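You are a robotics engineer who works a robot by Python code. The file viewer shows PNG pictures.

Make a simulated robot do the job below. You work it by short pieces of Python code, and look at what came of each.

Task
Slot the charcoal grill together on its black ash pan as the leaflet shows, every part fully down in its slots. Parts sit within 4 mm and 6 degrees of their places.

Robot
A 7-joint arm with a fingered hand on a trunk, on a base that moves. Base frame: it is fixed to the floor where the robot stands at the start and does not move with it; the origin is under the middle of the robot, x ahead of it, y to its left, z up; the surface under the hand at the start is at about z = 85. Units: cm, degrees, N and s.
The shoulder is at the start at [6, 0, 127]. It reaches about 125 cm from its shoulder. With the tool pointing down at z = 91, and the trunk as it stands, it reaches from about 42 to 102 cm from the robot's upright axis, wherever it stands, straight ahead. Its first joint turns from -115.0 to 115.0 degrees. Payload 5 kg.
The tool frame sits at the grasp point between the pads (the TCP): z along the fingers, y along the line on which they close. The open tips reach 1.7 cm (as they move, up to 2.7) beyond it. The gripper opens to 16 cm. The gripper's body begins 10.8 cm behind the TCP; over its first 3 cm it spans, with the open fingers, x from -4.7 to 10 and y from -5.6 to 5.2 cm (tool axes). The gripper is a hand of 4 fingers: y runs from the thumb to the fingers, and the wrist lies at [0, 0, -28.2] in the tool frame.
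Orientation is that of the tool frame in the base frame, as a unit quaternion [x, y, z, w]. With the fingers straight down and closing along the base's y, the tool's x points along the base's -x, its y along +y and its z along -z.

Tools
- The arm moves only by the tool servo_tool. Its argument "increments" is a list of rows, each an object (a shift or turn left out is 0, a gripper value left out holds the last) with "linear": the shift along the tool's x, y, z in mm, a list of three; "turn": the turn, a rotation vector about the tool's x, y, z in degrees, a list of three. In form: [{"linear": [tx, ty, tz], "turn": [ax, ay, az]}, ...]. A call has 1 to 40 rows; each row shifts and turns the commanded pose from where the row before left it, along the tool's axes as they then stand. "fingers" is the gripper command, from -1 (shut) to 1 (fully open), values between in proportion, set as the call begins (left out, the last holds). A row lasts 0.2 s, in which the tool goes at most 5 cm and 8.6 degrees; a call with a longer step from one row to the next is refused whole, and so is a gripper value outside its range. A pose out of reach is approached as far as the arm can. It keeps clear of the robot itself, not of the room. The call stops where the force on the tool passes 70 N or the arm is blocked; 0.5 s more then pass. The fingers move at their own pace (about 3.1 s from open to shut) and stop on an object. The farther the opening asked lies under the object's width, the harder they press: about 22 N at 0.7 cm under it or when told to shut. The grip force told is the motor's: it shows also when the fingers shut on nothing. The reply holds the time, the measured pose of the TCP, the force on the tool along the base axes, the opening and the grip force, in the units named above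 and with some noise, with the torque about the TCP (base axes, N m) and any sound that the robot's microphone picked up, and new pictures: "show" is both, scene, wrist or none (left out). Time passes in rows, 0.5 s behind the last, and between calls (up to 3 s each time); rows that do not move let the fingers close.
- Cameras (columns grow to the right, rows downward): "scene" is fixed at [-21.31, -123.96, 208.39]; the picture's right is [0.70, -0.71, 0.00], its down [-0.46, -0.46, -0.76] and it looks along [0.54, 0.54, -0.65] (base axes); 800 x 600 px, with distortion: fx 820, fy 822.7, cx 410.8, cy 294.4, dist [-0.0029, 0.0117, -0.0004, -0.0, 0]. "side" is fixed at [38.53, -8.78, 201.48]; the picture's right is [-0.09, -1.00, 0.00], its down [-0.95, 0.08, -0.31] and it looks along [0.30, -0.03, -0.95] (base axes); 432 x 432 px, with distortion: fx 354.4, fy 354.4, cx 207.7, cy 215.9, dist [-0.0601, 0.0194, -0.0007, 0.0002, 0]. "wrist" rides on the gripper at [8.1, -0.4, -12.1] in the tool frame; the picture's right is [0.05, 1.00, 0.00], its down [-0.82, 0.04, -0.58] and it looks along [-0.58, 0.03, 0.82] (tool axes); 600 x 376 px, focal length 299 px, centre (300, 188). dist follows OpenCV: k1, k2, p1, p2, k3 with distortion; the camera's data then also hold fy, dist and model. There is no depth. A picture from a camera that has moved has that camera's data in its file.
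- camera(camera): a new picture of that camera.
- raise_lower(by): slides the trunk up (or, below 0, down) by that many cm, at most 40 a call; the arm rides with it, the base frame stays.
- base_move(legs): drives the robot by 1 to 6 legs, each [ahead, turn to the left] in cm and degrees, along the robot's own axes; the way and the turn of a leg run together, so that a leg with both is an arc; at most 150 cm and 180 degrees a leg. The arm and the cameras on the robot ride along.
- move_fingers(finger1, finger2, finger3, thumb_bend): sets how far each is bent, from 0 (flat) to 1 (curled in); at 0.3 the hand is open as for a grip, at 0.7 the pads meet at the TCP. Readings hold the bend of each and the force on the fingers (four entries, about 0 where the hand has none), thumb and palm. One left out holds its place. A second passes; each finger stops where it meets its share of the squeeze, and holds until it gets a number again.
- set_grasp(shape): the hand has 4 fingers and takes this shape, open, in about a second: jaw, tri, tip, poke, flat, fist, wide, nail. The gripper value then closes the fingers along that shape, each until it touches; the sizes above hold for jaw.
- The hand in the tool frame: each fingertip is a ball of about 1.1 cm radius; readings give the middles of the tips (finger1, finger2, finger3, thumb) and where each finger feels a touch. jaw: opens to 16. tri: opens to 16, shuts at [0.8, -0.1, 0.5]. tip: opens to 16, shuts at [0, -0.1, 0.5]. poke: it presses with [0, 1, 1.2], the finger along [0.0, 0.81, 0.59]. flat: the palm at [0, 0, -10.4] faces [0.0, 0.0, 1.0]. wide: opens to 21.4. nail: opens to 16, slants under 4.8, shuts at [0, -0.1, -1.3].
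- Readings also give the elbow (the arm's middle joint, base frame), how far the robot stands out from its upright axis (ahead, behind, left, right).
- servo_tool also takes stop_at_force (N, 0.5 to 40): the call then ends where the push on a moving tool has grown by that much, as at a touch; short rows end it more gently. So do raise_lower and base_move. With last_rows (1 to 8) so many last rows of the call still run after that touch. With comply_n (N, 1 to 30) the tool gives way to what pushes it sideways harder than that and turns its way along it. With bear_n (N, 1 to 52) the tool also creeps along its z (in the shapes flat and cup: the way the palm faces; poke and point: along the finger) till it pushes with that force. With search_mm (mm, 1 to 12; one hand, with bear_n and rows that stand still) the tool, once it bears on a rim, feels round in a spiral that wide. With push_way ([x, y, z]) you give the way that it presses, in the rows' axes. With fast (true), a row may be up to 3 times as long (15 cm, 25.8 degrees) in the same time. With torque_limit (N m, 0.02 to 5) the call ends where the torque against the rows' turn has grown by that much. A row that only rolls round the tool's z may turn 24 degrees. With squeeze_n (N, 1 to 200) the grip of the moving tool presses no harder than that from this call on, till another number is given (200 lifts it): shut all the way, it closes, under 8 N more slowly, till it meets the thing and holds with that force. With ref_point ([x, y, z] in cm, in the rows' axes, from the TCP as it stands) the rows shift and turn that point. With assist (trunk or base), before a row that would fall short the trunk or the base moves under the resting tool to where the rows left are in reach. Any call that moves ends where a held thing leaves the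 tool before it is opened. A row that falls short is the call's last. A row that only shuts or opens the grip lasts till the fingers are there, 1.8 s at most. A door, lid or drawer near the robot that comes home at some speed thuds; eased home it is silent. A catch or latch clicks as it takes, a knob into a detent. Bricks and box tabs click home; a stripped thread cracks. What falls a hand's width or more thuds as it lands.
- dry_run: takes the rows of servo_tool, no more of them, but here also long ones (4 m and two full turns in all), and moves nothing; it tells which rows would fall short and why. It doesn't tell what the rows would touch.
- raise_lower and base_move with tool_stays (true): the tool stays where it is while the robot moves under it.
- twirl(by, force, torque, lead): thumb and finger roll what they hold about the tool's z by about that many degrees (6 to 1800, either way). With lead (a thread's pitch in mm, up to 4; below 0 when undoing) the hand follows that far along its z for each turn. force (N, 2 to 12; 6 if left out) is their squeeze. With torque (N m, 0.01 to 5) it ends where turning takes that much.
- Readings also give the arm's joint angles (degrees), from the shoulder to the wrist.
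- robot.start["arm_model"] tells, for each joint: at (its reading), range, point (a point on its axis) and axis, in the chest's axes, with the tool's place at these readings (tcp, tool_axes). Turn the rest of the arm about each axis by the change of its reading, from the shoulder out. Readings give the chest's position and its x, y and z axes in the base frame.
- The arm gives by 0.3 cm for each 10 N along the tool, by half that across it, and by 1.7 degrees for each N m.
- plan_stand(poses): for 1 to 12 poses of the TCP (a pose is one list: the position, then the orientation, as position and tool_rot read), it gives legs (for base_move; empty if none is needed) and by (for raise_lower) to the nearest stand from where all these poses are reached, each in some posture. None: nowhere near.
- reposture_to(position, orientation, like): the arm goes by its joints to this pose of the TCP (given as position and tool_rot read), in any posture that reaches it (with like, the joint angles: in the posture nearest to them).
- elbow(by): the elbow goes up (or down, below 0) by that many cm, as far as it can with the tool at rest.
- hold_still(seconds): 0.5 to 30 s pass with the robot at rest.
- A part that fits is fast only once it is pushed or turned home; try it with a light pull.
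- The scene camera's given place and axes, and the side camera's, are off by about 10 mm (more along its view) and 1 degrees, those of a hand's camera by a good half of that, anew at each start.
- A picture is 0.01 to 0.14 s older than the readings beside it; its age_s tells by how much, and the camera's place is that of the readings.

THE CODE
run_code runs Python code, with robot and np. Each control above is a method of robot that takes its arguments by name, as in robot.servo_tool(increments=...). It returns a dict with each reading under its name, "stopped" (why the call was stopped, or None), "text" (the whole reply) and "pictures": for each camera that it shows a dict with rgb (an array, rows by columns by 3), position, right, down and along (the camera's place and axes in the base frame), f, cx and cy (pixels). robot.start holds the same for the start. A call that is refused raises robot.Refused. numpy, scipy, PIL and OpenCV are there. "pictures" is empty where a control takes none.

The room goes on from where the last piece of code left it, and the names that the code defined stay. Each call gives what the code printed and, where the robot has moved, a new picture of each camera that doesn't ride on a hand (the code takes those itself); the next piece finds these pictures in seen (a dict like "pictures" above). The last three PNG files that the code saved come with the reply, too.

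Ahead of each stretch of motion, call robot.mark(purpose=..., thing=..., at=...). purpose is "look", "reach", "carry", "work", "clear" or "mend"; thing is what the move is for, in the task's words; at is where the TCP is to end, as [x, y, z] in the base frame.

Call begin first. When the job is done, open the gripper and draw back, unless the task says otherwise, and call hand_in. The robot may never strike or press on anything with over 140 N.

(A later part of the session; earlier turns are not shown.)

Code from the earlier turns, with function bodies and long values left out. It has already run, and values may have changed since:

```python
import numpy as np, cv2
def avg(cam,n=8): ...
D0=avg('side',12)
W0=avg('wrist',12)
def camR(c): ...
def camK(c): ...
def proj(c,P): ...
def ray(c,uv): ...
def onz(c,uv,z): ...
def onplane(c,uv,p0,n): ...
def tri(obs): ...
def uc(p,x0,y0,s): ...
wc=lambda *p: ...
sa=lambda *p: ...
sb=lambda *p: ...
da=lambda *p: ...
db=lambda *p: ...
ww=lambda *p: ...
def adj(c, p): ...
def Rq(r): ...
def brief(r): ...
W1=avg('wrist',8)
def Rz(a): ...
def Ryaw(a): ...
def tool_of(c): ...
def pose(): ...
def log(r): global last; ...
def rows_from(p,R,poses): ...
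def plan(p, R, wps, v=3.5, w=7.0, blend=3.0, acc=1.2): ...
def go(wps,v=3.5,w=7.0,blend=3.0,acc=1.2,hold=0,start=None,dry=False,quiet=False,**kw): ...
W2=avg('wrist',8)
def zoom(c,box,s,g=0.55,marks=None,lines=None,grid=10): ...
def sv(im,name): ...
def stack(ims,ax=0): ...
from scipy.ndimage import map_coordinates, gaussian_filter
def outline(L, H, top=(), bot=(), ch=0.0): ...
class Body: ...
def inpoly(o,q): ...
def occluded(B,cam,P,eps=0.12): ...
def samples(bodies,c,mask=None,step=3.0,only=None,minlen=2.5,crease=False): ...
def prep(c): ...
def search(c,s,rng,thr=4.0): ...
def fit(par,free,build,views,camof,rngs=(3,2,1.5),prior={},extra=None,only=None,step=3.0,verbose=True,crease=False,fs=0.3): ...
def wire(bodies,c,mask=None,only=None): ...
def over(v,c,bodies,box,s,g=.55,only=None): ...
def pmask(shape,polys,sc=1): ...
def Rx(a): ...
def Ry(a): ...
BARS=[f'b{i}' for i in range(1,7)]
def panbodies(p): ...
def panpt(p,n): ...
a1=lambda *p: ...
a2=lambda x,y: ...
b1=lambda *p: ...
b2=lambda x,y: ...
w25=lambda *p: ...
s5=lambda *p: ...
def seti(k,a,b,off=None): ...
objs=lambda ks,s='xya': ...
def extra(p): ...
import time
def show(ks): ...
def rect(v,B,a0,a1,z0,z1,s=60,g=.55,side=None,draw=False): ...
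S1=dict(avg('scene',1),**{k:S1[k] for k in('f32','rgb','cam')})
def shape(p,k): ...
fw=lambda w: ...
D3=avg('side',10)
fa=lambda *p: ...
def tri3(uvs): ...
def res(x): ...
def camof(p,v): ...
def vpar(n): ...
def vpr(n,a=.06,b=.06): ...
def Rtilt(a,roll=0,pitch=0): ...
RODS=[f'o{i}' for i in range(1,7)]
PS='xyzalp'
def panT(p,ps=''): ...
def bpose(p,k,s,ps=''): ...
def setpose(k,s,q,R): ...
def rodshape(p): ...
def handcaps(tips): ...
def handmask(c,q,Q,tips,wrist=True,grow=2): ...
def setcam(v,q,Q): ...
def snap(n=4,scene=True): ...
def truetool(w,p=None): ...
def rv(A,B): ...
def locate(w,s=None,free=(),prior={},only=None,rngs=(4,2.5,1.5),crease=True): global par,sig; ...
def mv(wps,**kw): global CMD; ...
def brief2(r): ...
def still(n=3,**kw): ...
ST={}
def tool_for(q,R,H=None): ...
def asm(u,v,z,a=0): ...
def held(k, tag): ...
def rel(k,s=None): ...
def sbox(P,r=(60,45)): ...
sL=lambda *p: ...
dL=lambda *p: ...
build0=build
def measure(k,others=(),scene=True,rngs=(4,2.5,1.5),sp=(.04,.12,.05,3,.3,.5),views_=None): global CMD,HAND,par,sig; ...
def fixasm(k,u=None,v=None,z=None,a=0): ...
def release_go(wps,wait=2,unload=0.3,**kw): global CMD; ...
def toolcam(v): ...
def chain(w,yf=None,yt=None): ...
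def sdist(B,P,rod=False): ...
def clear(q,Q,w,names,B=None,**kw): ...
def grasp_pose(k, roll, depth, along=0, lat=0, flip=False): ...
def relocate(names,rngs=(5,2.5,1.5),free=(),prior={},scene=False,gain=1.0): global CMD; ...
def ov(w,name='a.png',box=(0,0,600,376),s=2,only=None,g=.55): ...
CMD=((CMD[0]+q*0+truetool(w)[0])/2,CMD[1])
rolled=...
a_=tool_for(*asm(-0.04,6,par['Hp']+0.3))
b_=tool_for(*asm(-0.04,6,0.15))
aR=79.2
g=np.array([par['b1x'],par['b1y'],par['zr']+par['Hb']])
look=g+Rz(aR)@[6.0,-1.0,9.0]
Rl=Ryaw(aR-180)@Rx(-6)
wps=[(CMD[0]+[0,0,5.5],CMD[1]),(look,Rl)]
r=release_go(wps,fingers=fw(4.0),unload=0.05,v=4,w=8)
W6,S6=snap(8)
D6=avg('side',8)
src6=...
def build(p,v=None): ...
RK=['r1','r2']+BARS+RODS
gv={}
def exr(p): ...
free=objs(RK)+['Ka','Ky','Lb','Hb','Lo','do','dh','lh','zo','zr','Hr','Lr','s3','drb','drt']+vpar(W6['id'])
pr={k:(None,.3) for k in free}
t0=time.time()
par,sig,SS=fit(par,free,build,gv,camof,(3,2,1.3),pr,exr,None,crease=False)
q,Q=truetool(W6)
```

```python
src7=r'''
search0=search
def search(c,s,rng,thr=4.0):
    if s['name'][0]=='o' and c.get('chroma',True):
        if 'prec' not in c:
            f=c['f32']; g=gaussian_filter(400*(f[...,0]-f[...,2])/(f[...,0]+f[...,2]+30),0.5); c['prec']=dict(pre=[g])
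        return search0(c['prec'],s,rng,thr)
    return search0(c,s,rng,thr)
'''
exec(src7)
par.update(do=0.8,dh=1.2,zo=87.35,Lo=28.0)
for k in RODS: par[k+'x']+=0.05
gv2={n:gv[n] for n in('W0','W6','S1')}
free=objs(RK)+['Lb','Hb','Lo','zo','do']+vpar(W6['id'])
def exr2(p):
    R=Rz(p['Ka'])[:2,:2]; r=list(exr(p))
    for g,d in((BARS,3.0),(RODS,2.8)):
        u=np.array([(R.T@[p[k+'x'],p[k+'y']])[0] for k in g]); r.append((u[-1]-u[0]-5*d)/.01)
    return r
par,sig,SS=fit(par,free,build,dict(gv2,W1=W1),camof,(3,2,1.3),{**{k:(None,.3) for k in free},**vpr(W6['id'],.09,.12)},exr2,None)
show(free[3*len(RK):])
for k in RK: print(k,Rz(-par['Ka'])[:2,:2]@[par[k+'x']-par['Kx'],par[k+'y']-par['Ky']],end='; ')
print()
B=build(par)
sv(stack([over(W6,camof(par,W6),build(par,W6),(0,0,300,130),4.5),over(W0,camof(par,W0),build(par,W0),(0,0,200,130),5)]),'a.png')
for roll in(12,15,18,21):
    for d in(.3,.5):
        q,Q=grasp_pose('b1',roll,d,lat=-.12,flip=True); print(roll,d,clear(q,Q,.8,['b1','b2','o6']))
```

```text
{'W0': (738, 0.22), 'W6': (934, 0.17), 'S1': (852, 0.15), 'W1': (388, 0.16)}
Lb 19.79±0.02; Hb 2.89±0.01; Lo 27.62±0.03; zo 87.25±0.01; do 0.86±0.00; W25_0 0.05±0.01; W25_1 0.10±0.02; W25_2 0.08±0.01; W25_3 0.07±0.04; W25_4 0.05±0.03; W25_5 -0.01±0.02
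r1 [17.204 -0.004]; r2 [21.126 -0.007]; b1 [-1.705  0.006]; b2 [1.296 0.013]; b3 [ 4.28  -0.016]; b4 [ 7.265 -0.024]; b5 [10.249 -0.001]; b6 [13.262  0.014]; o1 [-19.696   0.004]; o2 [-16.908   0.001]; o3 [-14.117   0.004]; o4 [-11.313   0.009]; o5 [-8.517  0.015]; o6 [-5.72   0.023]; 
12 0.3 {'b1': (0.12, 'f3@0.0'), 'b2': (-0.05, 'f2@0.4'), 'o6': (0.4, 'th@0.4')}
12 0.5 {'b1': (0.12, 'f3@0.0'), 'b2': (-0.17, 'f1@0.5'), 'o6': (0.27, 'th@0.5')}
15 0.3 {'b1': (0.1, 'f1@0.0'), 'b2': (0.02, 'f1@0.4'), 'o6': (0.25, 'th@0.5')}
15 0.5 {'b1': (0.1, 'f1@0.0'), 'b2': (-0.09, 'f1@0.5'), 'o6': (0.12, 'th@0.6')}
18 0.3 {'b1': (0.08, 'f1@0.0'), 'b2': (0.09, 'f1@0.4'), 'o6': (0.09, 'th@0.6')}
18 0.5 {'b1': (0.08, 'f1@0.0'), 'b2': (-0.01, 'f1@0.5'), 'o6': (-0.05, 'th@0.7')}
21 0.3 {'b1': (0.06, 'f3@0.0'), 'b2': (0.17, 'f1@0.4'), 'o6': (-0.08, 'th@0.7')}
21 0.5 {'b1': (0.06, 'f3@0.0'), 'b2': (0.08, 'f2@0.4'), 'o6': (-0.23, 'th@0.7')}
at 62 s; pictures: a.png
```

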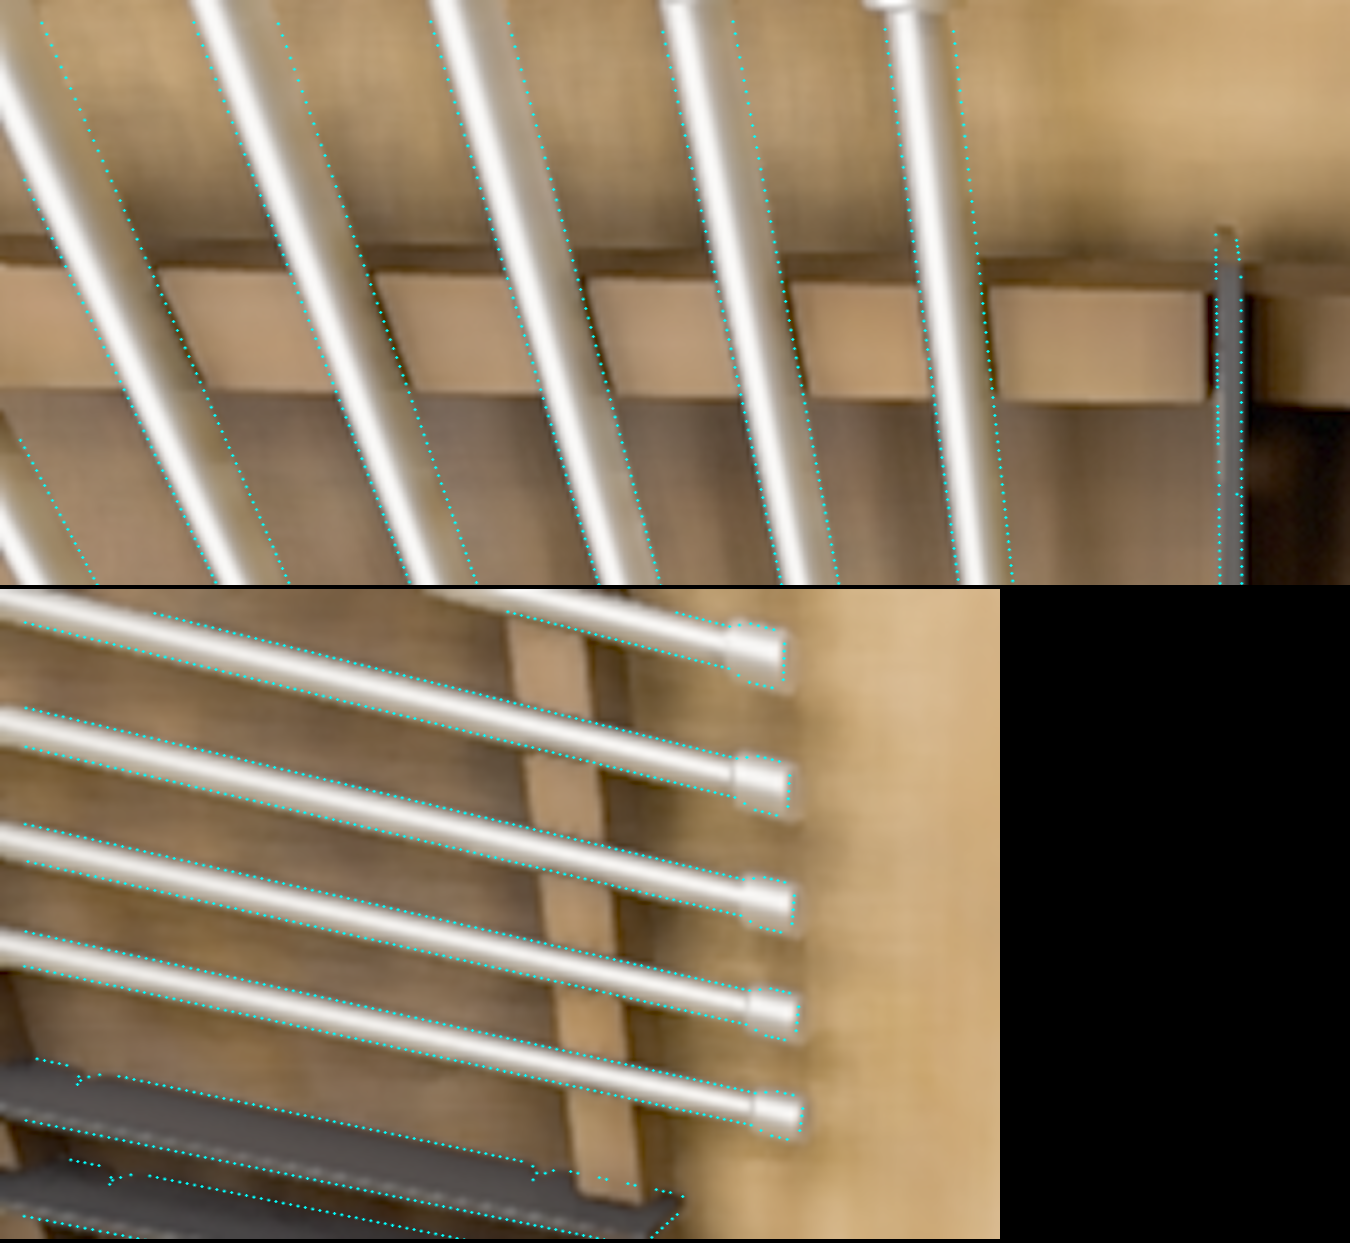

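```python
par.update(do=0.82,lh=1.15,Lo=27.8)
CMD=truetool(W6)
tg,Rg=grasp_pose('b1',16,0.45,lat=-.13,flip=True)
r=mv([(tg+[0,0,2.0],Rg)],v=2.0,acc=.7,fingers=fw(0.85))
w,s=relocate(['b1','b2','b3','b4','o6','o5','r1'],rngs=(4,2.5,1.5))
ov(w,only=['b1','b2','b3','b4','o6','o5','r1'],s=2.4)
tp=w['tips']; print(tp, clear(tg,Rg,0,['b1','b2','o6'],yf=tp[:3,1].mean(),yt=tp[3,1]))
```

```text
t 63.8 pos [70.05, -48.4, 90.36] cmd [ 70.06  -48.398  90.438] F [-0.4, -0.1, 0.7] M [-0.04, 0.04, 0.0] w 0.9 gf 0.1 ff [0.1, 0.1, 0.0, 0.0, 0.0, 0.0] tips [[1.3, 0.58], [1.4, 0.6], [1.28, 0.63], [-1.5, 0.26]] j7 -51.0 
{'w': (719, 0.34)}
tool [ 70.042 -48.261  90.486] | -cmd [-0.018  0.137  0.048] [-0.028  0.188  0.203] | -read [-0.008  0.139  0.126] | -cam [-0.071 -0.033  0.121] sig [0.009 0.028 0.005 0.044 0.027 0.013]
[[ 2.96  1.3   0.58]
 [ 0.04  1.4   0.6 ]
 [-3.03  1.28  0.63]
 [-0.04 -1.5   0.26]] {'b1': (-0.08, 'f3@0.0'), 'b2': (0.08, 'f1@0.5'), 'o6': (0.27, 'th@0.6')}
at 64 s; pictures: scene, side, a.png
```

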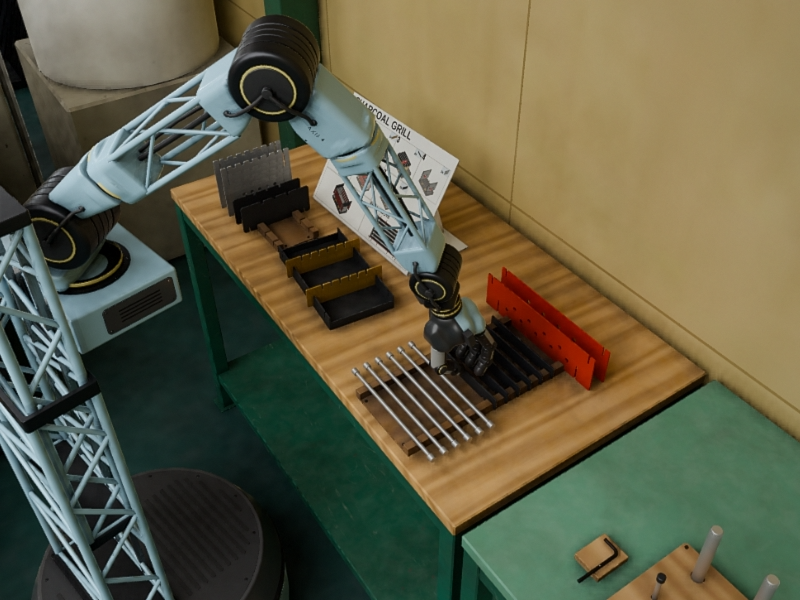

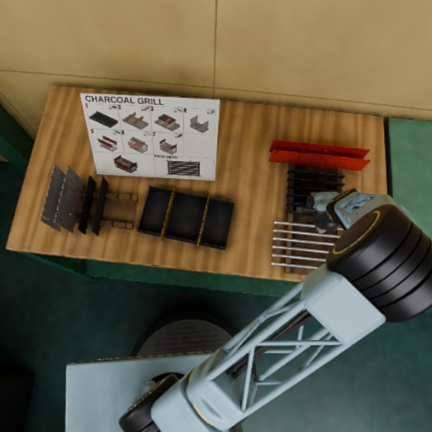

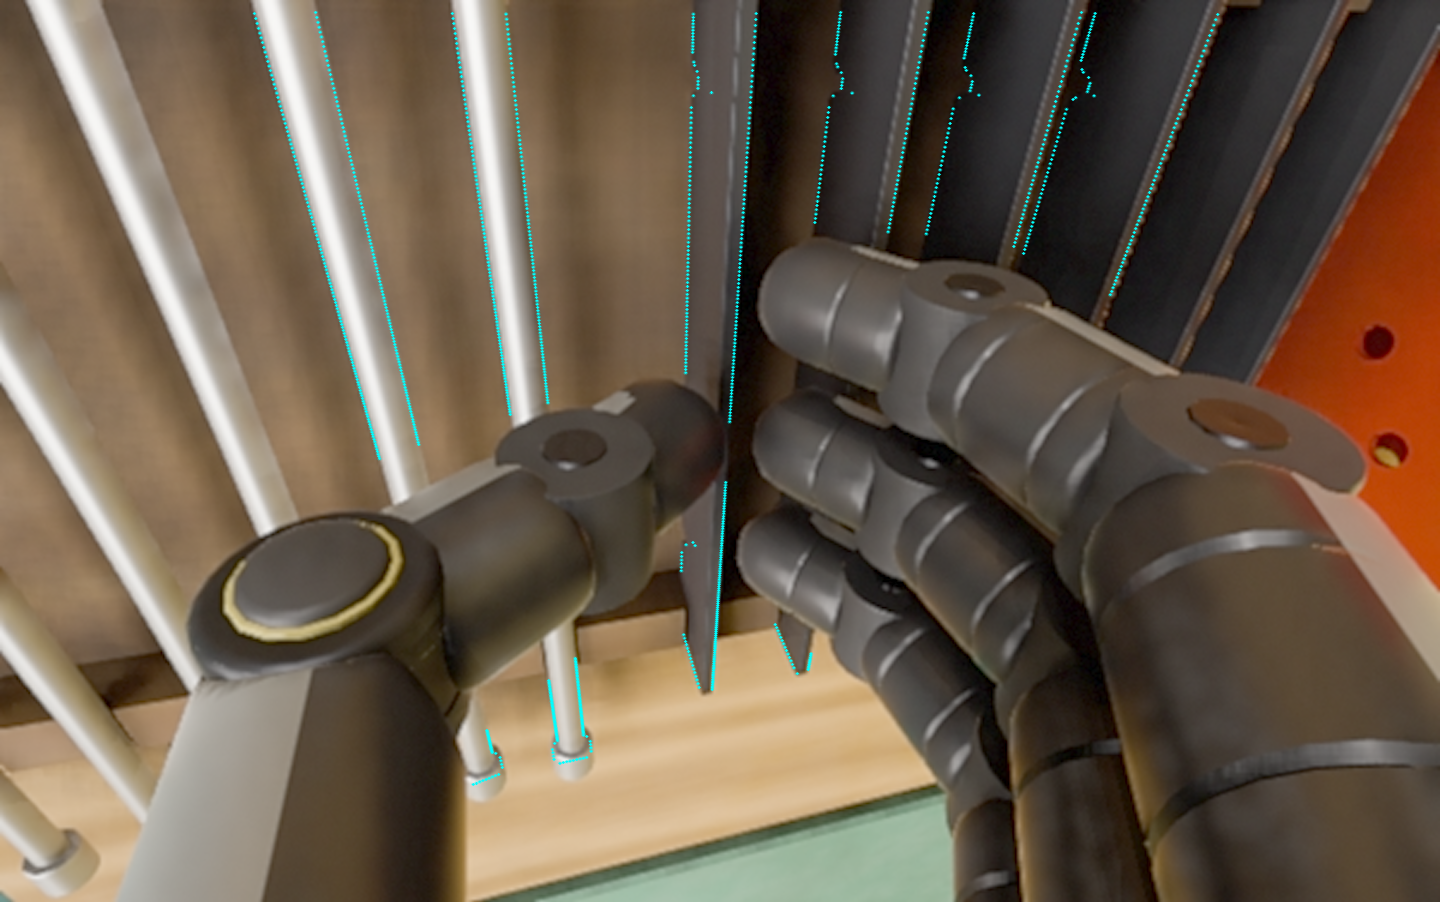

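```python
r=mv([(tg,Rg)],v=.35,acc=.2,stop_at_force=3,hold=2)
wg,sg=snap(scene=False)
ov(wg,box=(180,0,480,320),s=3,only=['b1','b2'])
```

```text
t 65.7 pos [70.14, -48.6, 88.3] cmd [ 70.06  -48.398  88.438] F [-0.51, 0.08, 0.19] M [-0.01, 0.02, -0.02] w 0.89 gf 0.0 ff [0.1, 0.1, 0.2, 0.0, 0.0, 0.0] tips [[1.47, 0.57], [1.58, 0.64], [1.48, 0.57], [-1.71, 0.37]] j7 -51.3
at 66 s; pictures: scene, side, a.png
```

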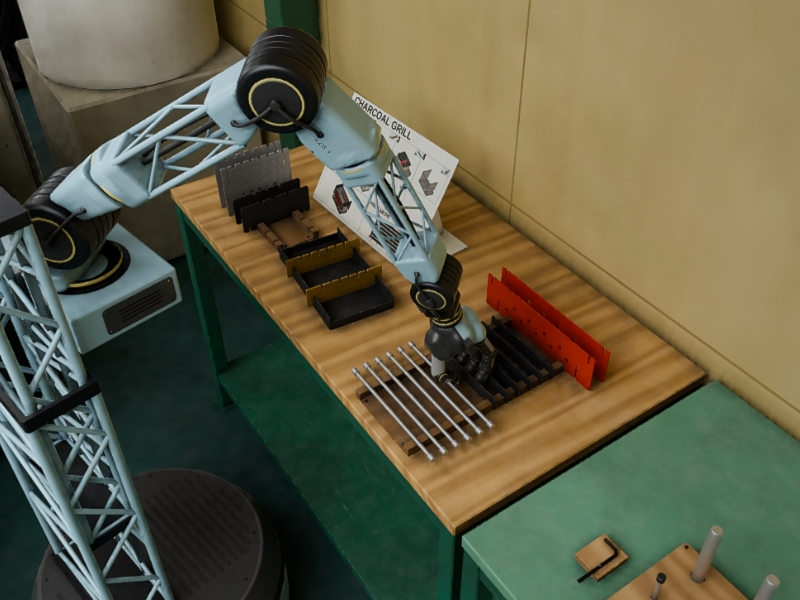

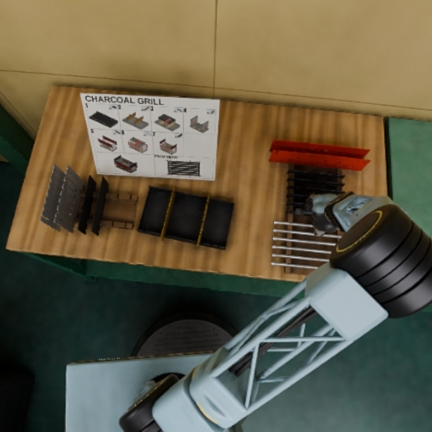

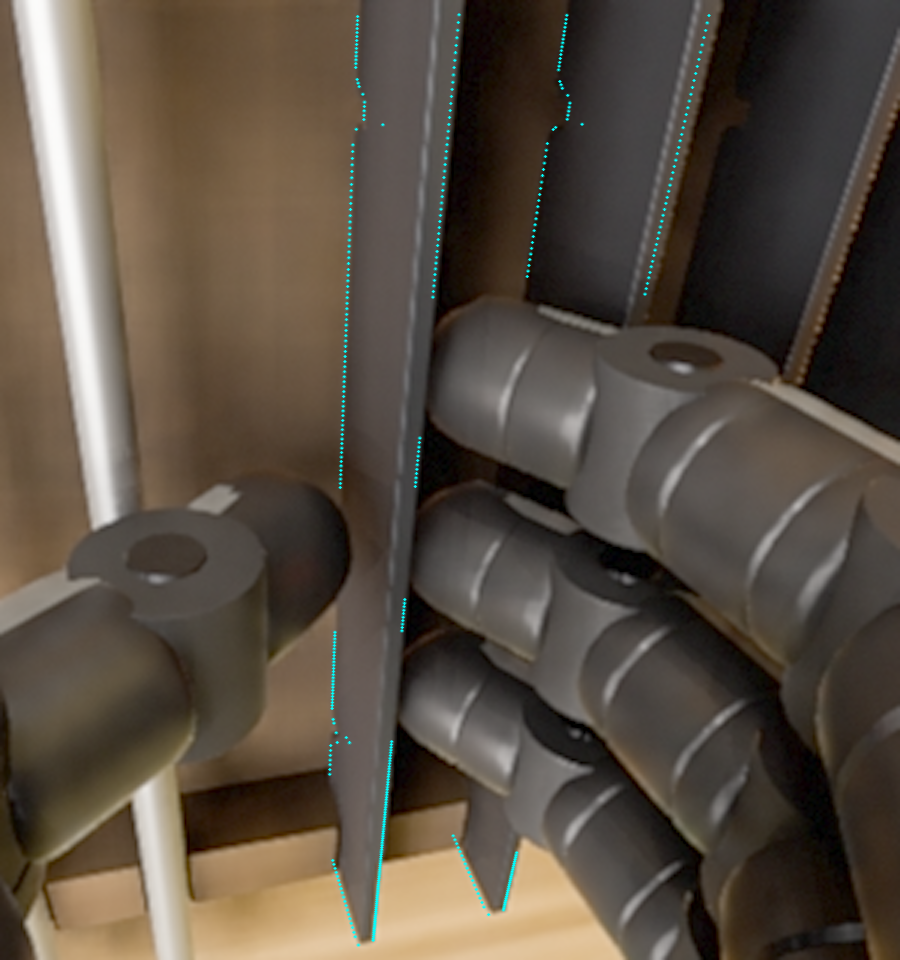

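```python
q,Q=locate(wg,None,only=['b1','b3','b4','b5','o6','o5','r1'],rngs=(3,2,1.5))
r=still(2,fingers=-1)
q0,R0_=bpose(par,'b1',''); H0=(Q.T@(q0-q),Q.T@R0_); HAND=rolled(H0,11)
robot.mark(purpose='carry',thing='first black bar',at=list(map(float,asm(5.5,0,6.0)[0])))
r=mv([(CMD[0]+[0,0,3.0],CMD[1])],v=1.0,acc=.4)
def inhand():
    n=HAND[1][:,1]*np.sign(HAND[1][1,1]); return round(float(np.degrees(np.arctan2(n[2],n[1]))),1)
w,s=measure('b1',['b3','b4','o6','o5','r1'],sp=(.05,.2,.1,5,.5,.8),rngs=(6,4,2.5,1.5)); print('roll in hand',inhand(),'top in hand',HAND[0]+HAND[1]@[0,0,par['Hb']])
ov(w,box=(180,0,480,320),s=3,only=['b1','b2'])
```

```text
{'w': (802, 0.27)}
tool [ 70.051 -48.465  88.408] | -cmd [-0.009 -0.068 -0.031] [0.079 0.216 0.133] | -read [-0.089  0.135  0.108] | -cam [-0.041  0.093  0.203] sig [0.005 0.017 0.004 0.031 0.015 0.009]
t 67.7 pos [70.18, -48.65, 88.36] cmd [ 70.06  -48.398  88.438] F [0.71, -0.18, 0.28] M [0.0, 0.04, 0.01] w 0.05 gf 21.9 ff [5.8, 6.5, 6.5, 0.0, 19.2, 0.0] tips [[0.95, 0.62], [0.96, 0.69], [0.93, 0.69], [-1.06, 0.33]] j7 -51.2 
    touch: [[3.13, 0.08, 0.38], [0.01, 0.16, 0.32], [-2.99, 0.15, 0.43], [0.0, -0.27, 0.49]]
t 69.2 pos [70.09, -48.68, 91.39] cmd [ 70.06  -48.398  91.438] F [-0.3, -0.4, -0.8] M [-0.02, 0.01, 0.02] w 0.05 gf 22.0 ff [6.2, 6.5, 6.3, 0.0, 19.1, 0.0] tips [[0.95, 0.62], [0.96, 0.69], [0.93, 0.69], [-1.06, 0.33]] j7 -50.5 
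    touch: [[3.04, 0.09, 0.42], [0.04, 0.06, 0.33], [-2.94, 0.08, 0.46], [-0.07, -0.17, 0.53]]
{'w': (611, 0.27), 's': (755, 0.16)}
tool [ 70.015 -48.524  91.541] | -cmd [-0.045 -0.126  0.103] [-0.065  0.125  0.192] | -read [-0.075  0.156  0.151] | -cam [-0.058 -0.109 -0.003]
b1 in pan frame [  9.896 -42.514   3.793] [95.532  0.141 -3.775] (yaw,pitch,lean) sig [0.018 0.057 0.049 0.1   0.117 0.3  ] | moved in hand [-0.031  0.137 -0.079] [ 1.116  0.052 -0.317]
roll in hand 12.1 top in hand [ 0.04   0.173 -0.135]
at 69 s; pictures: scene, side, a.png
```

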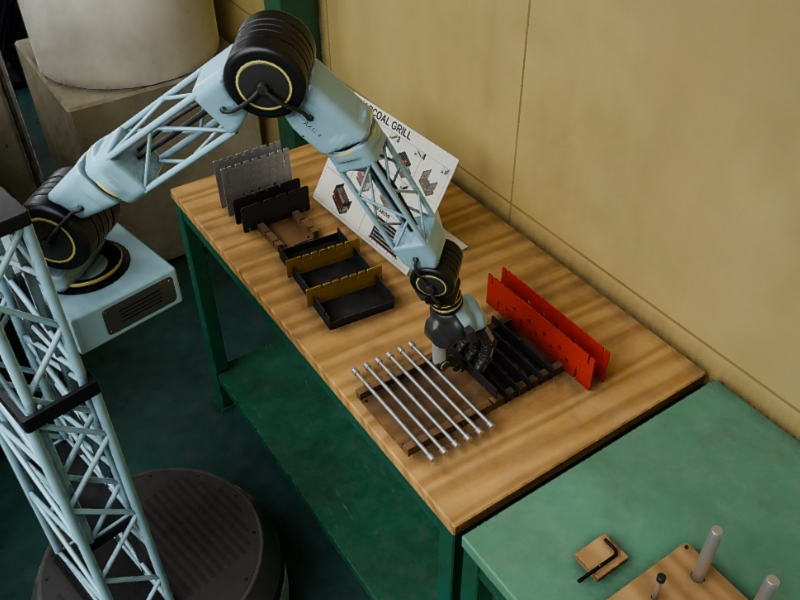

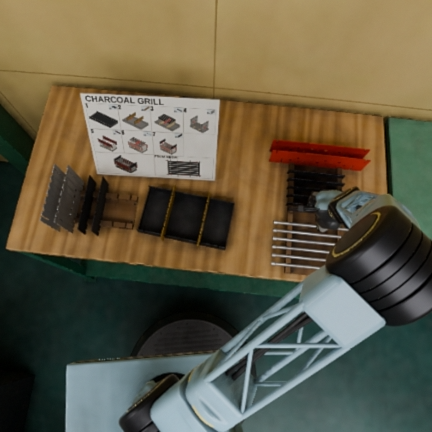

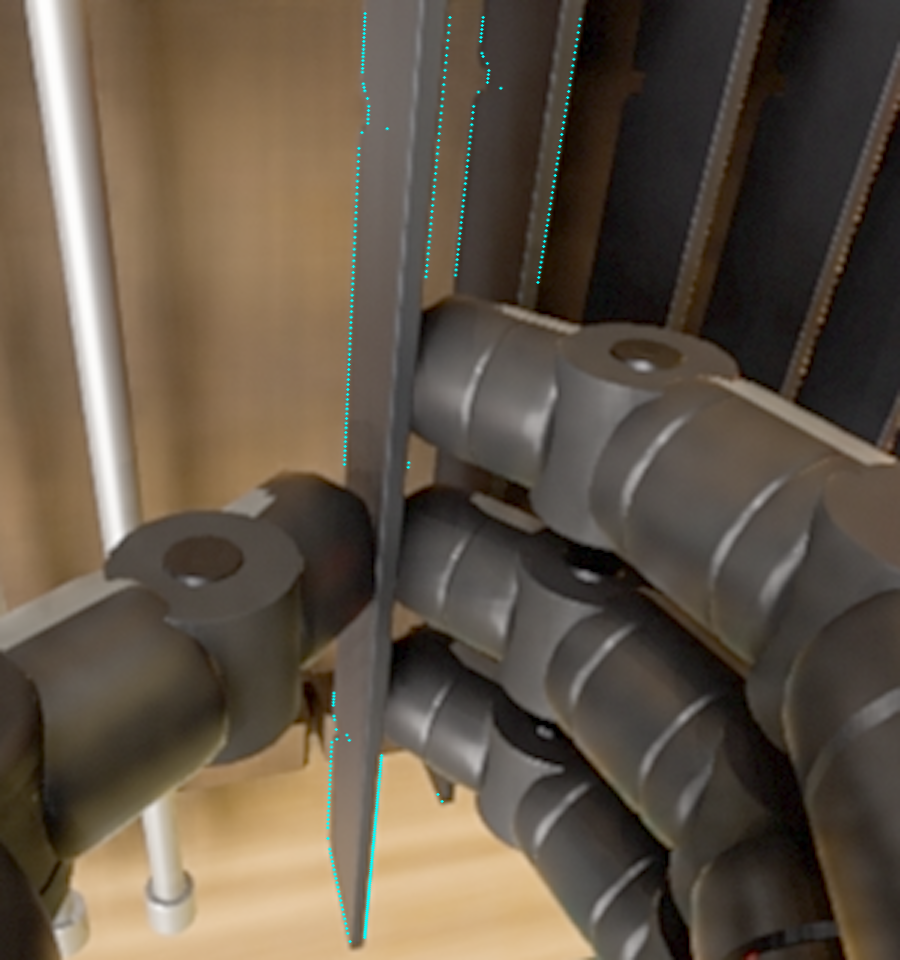

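```python
YT=0.6+par['Hy']
hov=tool_for(*asm(5.5,0,YT+0.5,90))
r=mv([(CMD[0]+[0,1.5,4.2],CMD[1]),(hov[0]+[0,-1,2.0],hov[1]),hov],v=4.0,blend=2,acc=1.0)
w,s=measure('b1',['y1','y2'],sp=(.05,.1,.06,2,.4,.5)); print('roll in hand',inhand())
ov(w,s=2.4); ov(s,'b.png',sbox(asm(2,0,5)[0],(60,50)),9)
```

```text
t 72.6 pos [78.22, -6.73, 93.85] cmd [78.136 -6.556 93.848] F [-0.6, 0.0, -0.7] M [-0.01, -0.01, -0.01] w 0.05 gf 21.4 ff [6.0, 6.2, 6.2, 0.0, 18.4, 0.0] tips [[0.95, 0.62], [0.96, 0.69], [0.93, 0.69], [-1.06, 0.33]] j7 -12.4 
    touch: [[2.99, 0.04, 0.37], [-0.02, 0.06, 0.32], [-2.86, 0.07, 0.38], [-0.03, -0.16, 0.49]]
{'w': (757, 0.16), 's': (480, 0.13)}
tool [78.357 -6.63  93.86 ] | -cmd [ 0.221 -0.075  0.012] [ 0.028 -0.047  0.028] | -read [0.137 0.1   0.01 ] | -cam [ 0.182  0.045 -0.093]
b1 in pan frame [ 5.741 -0.016  6.147] [90.103 -0.024 -1.05 ] (yaw,pitch,lean) sig [0.012 0.034 0.043 0.065 0.131 0.237] | moved in hand [-0.009 -0.007  0.05 ] [-1.013  0.016  0.075]
roll in hand 11.1
at 73 s; pictures: scene, side, a.png, b.png
```

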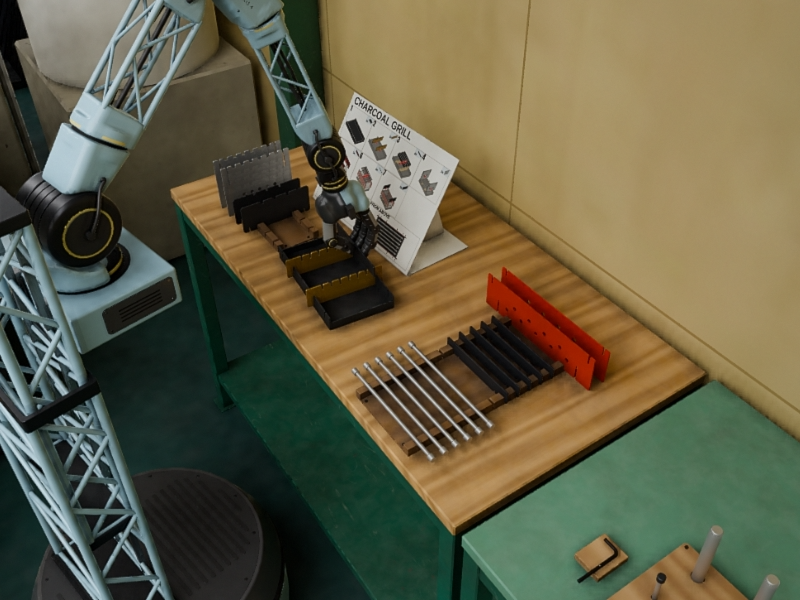

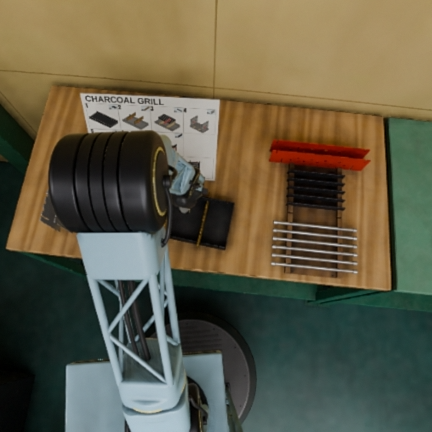

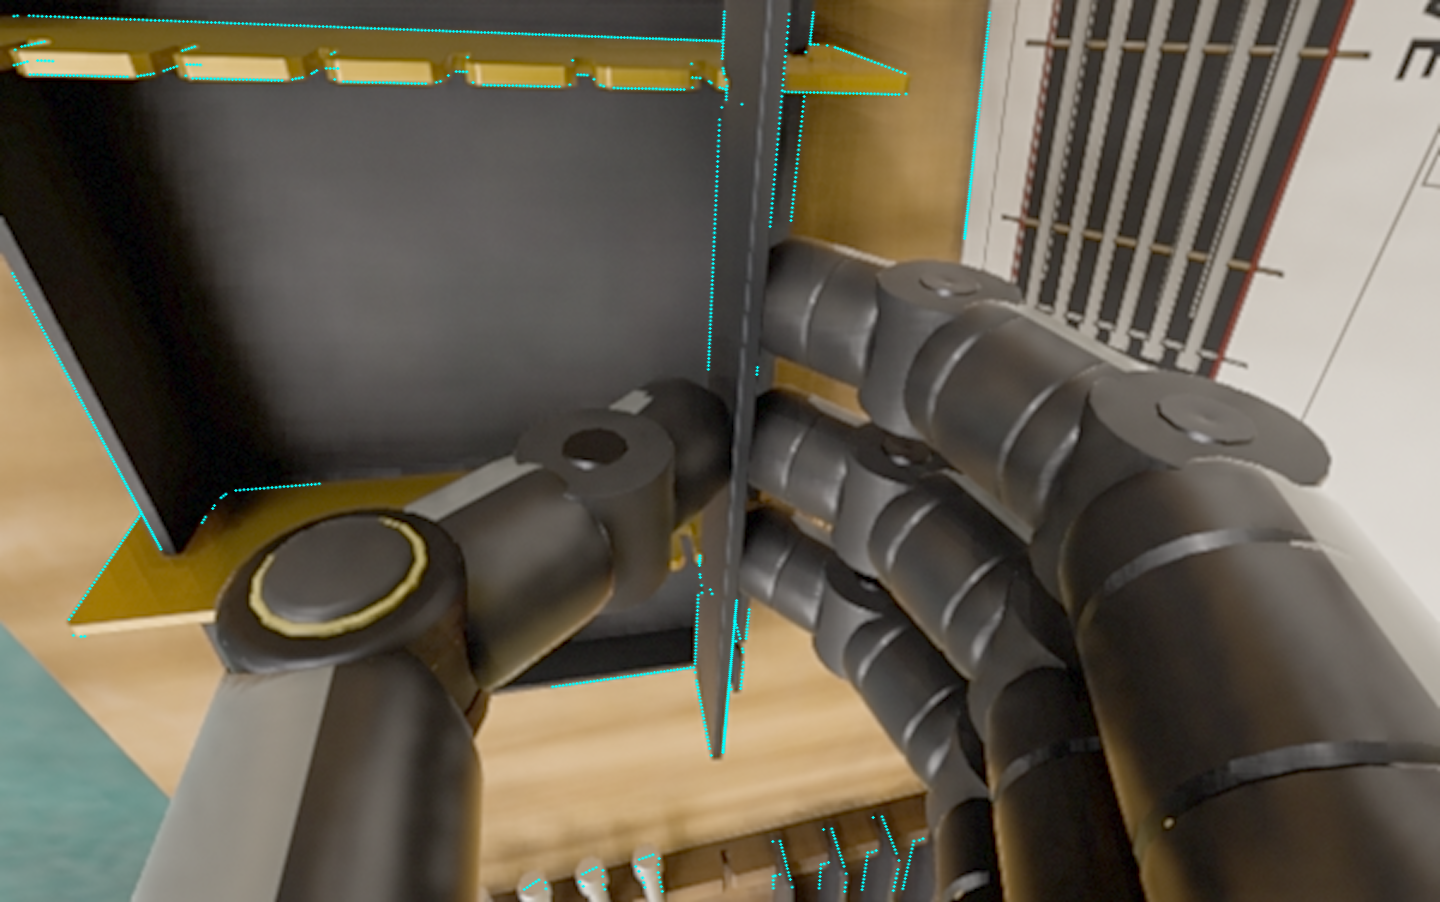

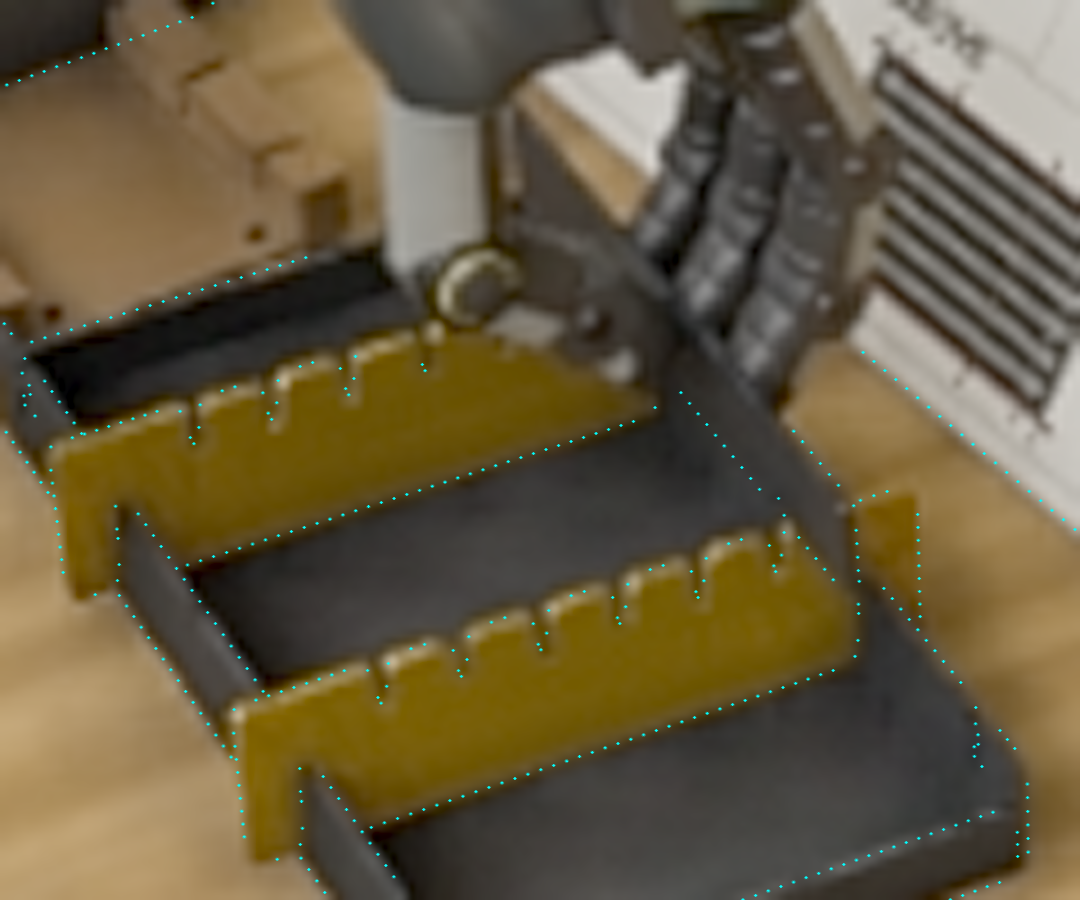

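```python
B=build(par,w); c=camof(par,w)
def overc(w,box,s,only,g=.5):
    B=build(par,w); c=camof(par,w); im=zoom(w,box,s,g)
    for sm in samples(B,c,w.get('mask'),2.5,only,minlen=0.8,crease=True):
        for m in sm['uv']: cv2.circle(im,tuple(int(round(a*16)) for a in ((m-box[:2]+.5)*s-.5)),14,(0,255,255),-1,cv2.LINE_AA,4)
    return im
sv(stack([overc(w,(275,0,345,100),9,['b1','y2']),overc(w,(270,220,330,320),9,['b1'])],1),'a.png')
```

```text
at 73 s; pictures: a.png
```

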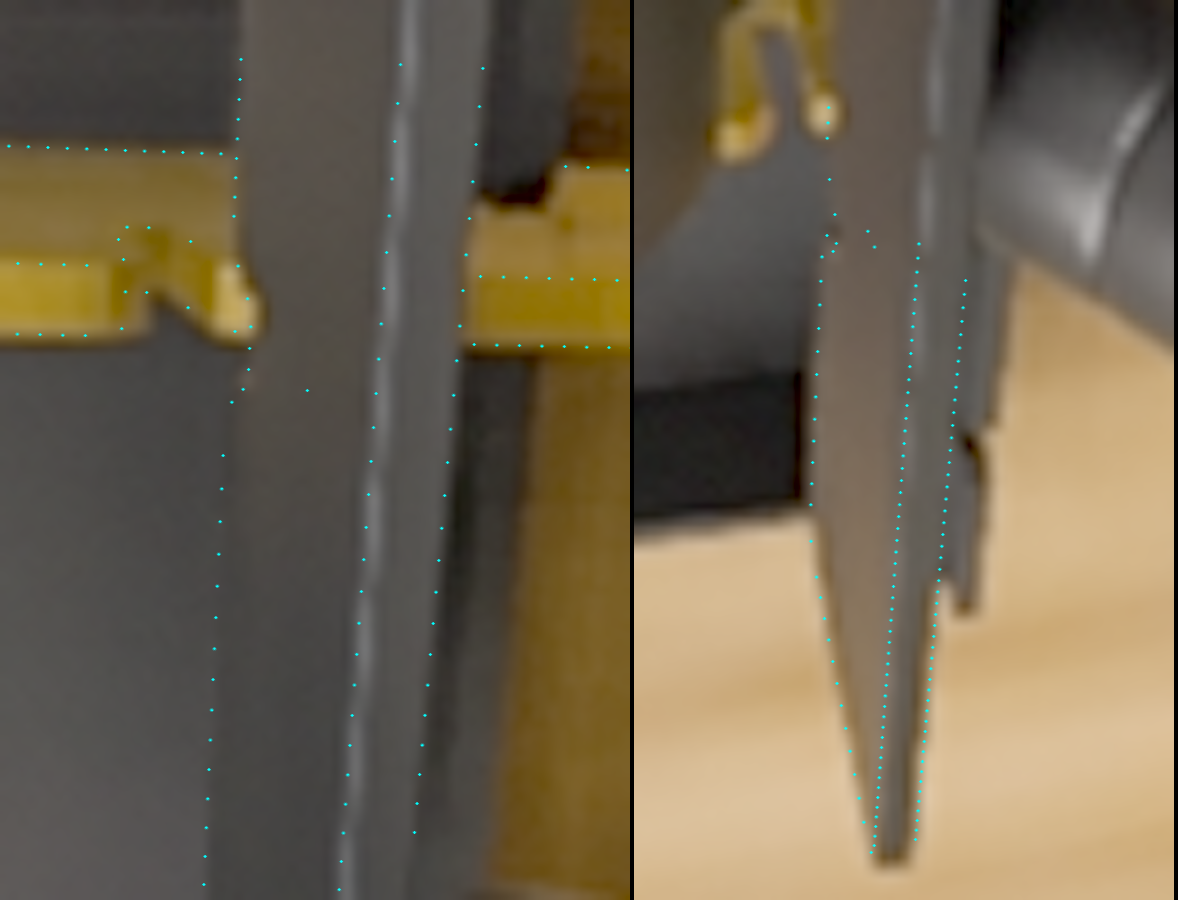

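```python
a_=tool_for(*asm(5.5,0,YT+0.1,90)); b_=tool_for(*asm(5.5,0,2.9,90))
r=mv([a_,b_],v=0.4,w=1.5,blend=0.2,acc=.3,stop_at_force=7)
w,s=measure('b1',['y1','y2'],sp=(.08,.12,.08,3,.5,.8),rngs=(5,3,1.5))
ov(w,s=2); sv(zoom(s,sbox(asm(2,0,5)[0],(60,50)),9),'b.png')
```

```text
t 74.9 pos [78.25, -6.6, 91.24] cmd [78.237 -6.552 91.291] F [-0.7, -0.5, 1.3] M [0.0, 0.02, 0.0] w 0.05 gf 21.8 ff [6.1, 7.0, 7.1, 0.0, 21.1, 0.1] tips [[0.95, 0.62], [0.96, 0.69], [0.93, 0.69], [-1.06, 0.33]] j7 -12.2 STOP stopped in row 9: the force on the tool changed by as much as was asked; the commanded pose now lies on the row's line, as far along as the tool got
    touch: [[2.96, 0.18, 0.4], [0.0, 0.11, 0.42], [-2.99, 0.19, 0.39], [0.0, -0.15, 0.44]]
{'w': (800, 0.22), 's': (474, 0.15)}
tool [78.2   -6.54  91.393] | -cmd [-0.037  0.012  0.102] [ 0.047 -0.275  0.065] | -read [-0.05   0.06   0.153] | -cam [-0.024 -0.036  0.051]
b1 in pan frame [ 5.506 -0.004  3.779] [90.007 -0.071 -0.24 ] (yaw,pitch,lean) sig [0.013 0.047 0.054 0.075 0.152 0.283] | moved in hand [-0.032  0.038  0.1  ] [0.375 0.013 0.289]
at 75 s; pictures: scene, side, a.png, b.png
```

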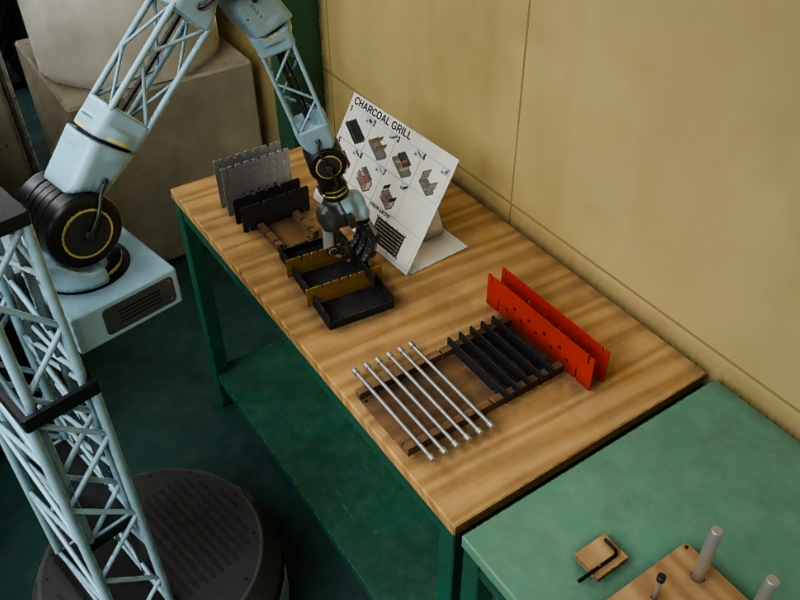

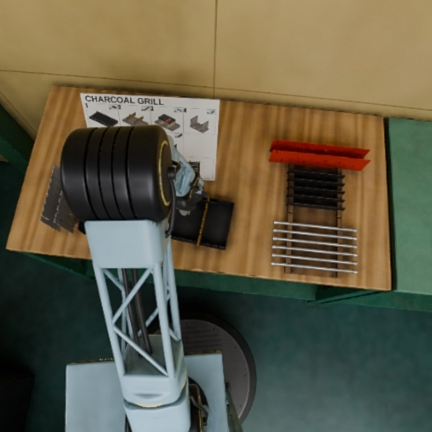

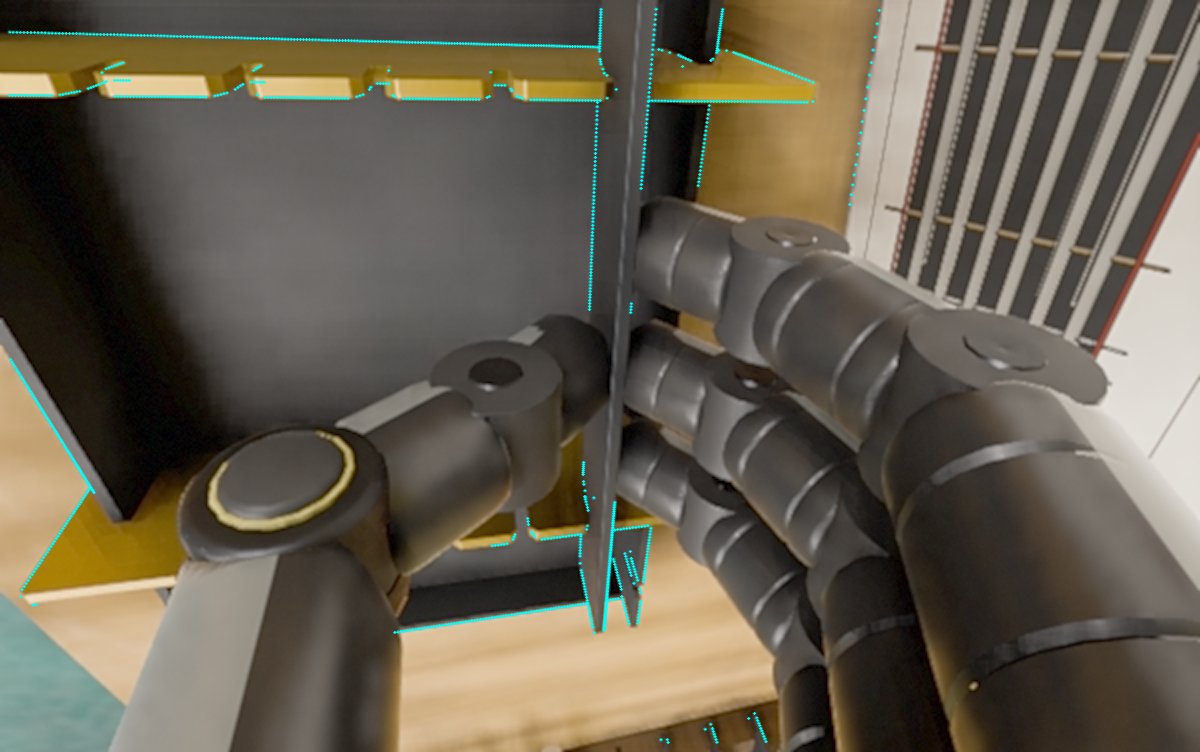

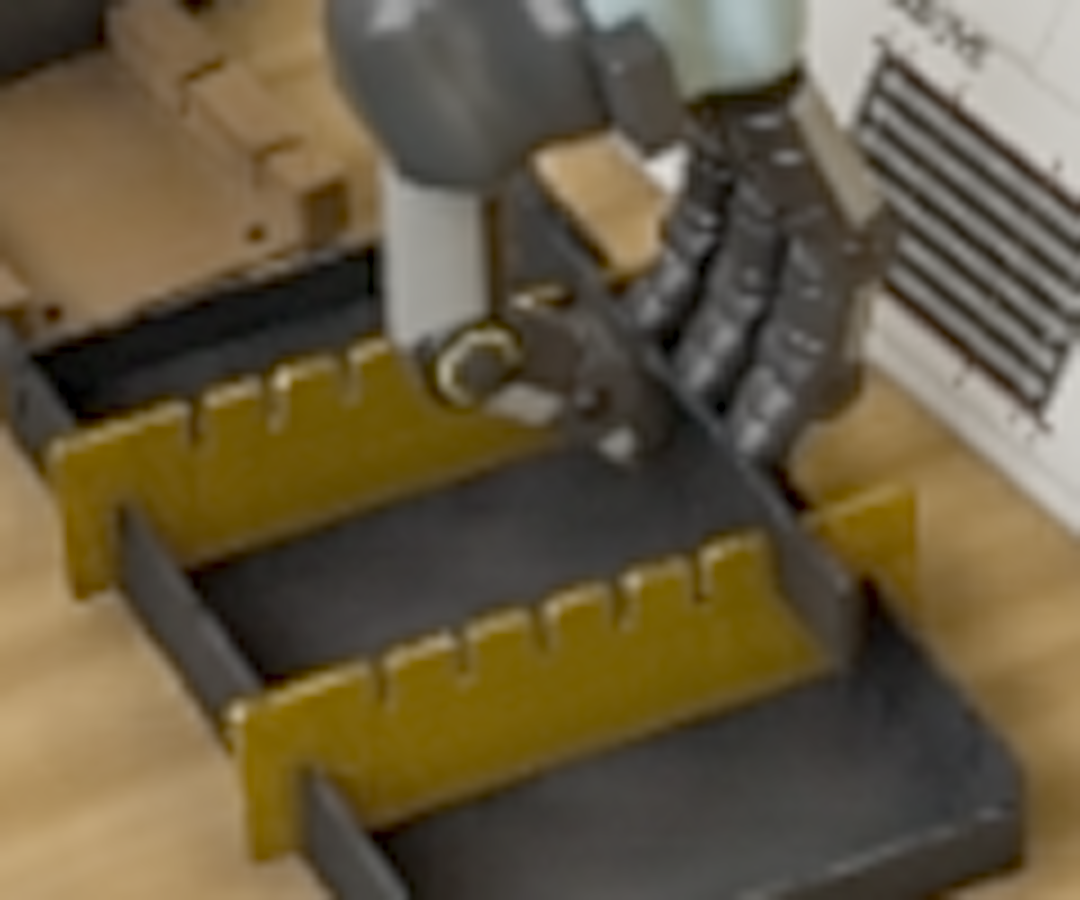

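```python
src8=r'''
def freeB(k,sg=(.1,.1,.01,.3,5,.05)):
    if ST.get(k,'')!='B':
        q,R=bpose(par,k,''); setpose(k,'B',q,R); ST[k]='B'
    fr=[f'{k}@B_{c}' for c in PS]; q0,R0=bpose(par,k,'')
    def ex_(p):
        q,R=bpose(p,k,'B'); d=R0.T@(q-q0); e=R0.T@rv(R,R0); return np.r_[d[0]/.04,d[1]/.1,d[2]/.015,e[0]/sg[4],e[1]/.08,e[2]/sg[3]]
    return fr,ex_
def precheck(k,loose,static,rngs=(5,3,1.5),scene=False):
    global par,sig,CMD
    fe=[freeB(j) for j in loose]; w,s=snap(scene=scene); vp=vpar(w['id']); vs={'w':w}
    if s is not None: vs['s']=s; s['rs']=.6
    for v in vs.values(): v['only']=list(loose)+list(static)
    par,sig,SS=fit(par,vp+sum([f for f,e in fe],[]),build,vs,camof,rngs,vpr(w['id'],.09,.12),lambda p:np.concatenate([e(p) for f,e in fe]),None,crease=True)
    q,Q=truetool(w); print('tool-cmd',q-CMD[0],rv(Q,CMD[1]),'-read',q-w['read'][0]); CMD=(q,Q)
    for j in loose:
        q0,R0=bpose(par,j,''); b,R=bpose(par,j,'B'); print(j,'shift',R0.T@(b-q0),'turn',R0.T@rv(R,R0),end='; ')
    print(); return w
def to_pre(k,roll,depth,lat,width,up=3.5,unload=0.05,flip=True,above=2.0,via=3.0,wait=2,thing='',prev=''):
    tg,Rg=grasp_pose(k,roll,depth,lat=lat,flip=flip)
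    robot.mark(purpose='clear',thing=prev,at=list(map(float,CMD[0]+[0,0,up])))
    r=release_go([(CMD[0]+[0,0,up],CMD[1])],fingers=fw(width),unload=unload,wait=wait,v=2,acc=.8)
    return r
'''
open('lib8.py','w').write(src8); exec(src8)
ZB=3.68
fixasm('b1',5.5,0,ZB,90)
tg,Rg=grasp_pose('b2',19,0.5,lat=-.13,flip=True)
robot.mark(purpose='reach',thing='second black bar',at=list(map(float,tg)))
r=release_go([(CMD[0]+[0,0,4.0],CMD[1]),(tg+[0,0,6.0],Rg),(tg+[0,0,2.0],Rg)],fingers=fw(.85),unload=0.05,v=4,blend=2,acc=1.0)
w=precheck('b2',['b2','b3'],['b4','b5','o6','o5','r1'])
ov(w,s=2,only=['b2','b3','b4','b5','o6','o5','r1'])
tg,Rg=grasp_pose('b2',19,0.5,lat=-.13,flip=True); print(clear(tg,Rg,.85,['b2','b3','o6']))
s=avg('scene',6); s['cam']='S'; s['st']=dict(ST)
ov(s,'b.png',sbox(asm(2,0,5)[0],(60,50)),8)
```

```text
t 79.8 pos [72.99, -49.03, 90.12] cmd [ 72.983 -48.948  90.317] F [-0.5, 1.3, 0.0] M [0.01, 0.01, 0.01] w 0.84 gf 0.0 ff [0.0, 0.1, 0.0, 0.0, 0.0, 0.0] tips [[1.46, 0.62], [1.48, 0.6], [1.45, 0.6], [-1.73, 0.37]] j7 -45.5 
{'w': (844, 0.22)}
tool-cmd [-0.074  0.023 -0.02 ] [ 0.231  0.433 -0.072] -read [-0.081  0.105  0.176]
b2 shift [-0.019  0.017  0.003] turn [0.514 0.    0.021]; b3 shift [-0.001  0.021  0.004] turn [ 0.396 -0.002  0.05 ]; 
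{'b2': (0.09, 'f1@0.0'), 'b3': (-0.01, 'f1@0.4'), 'o6': (1.63, 'th@1.5')}
at 80 s; pictures: scene, side, a.png, b.png
```

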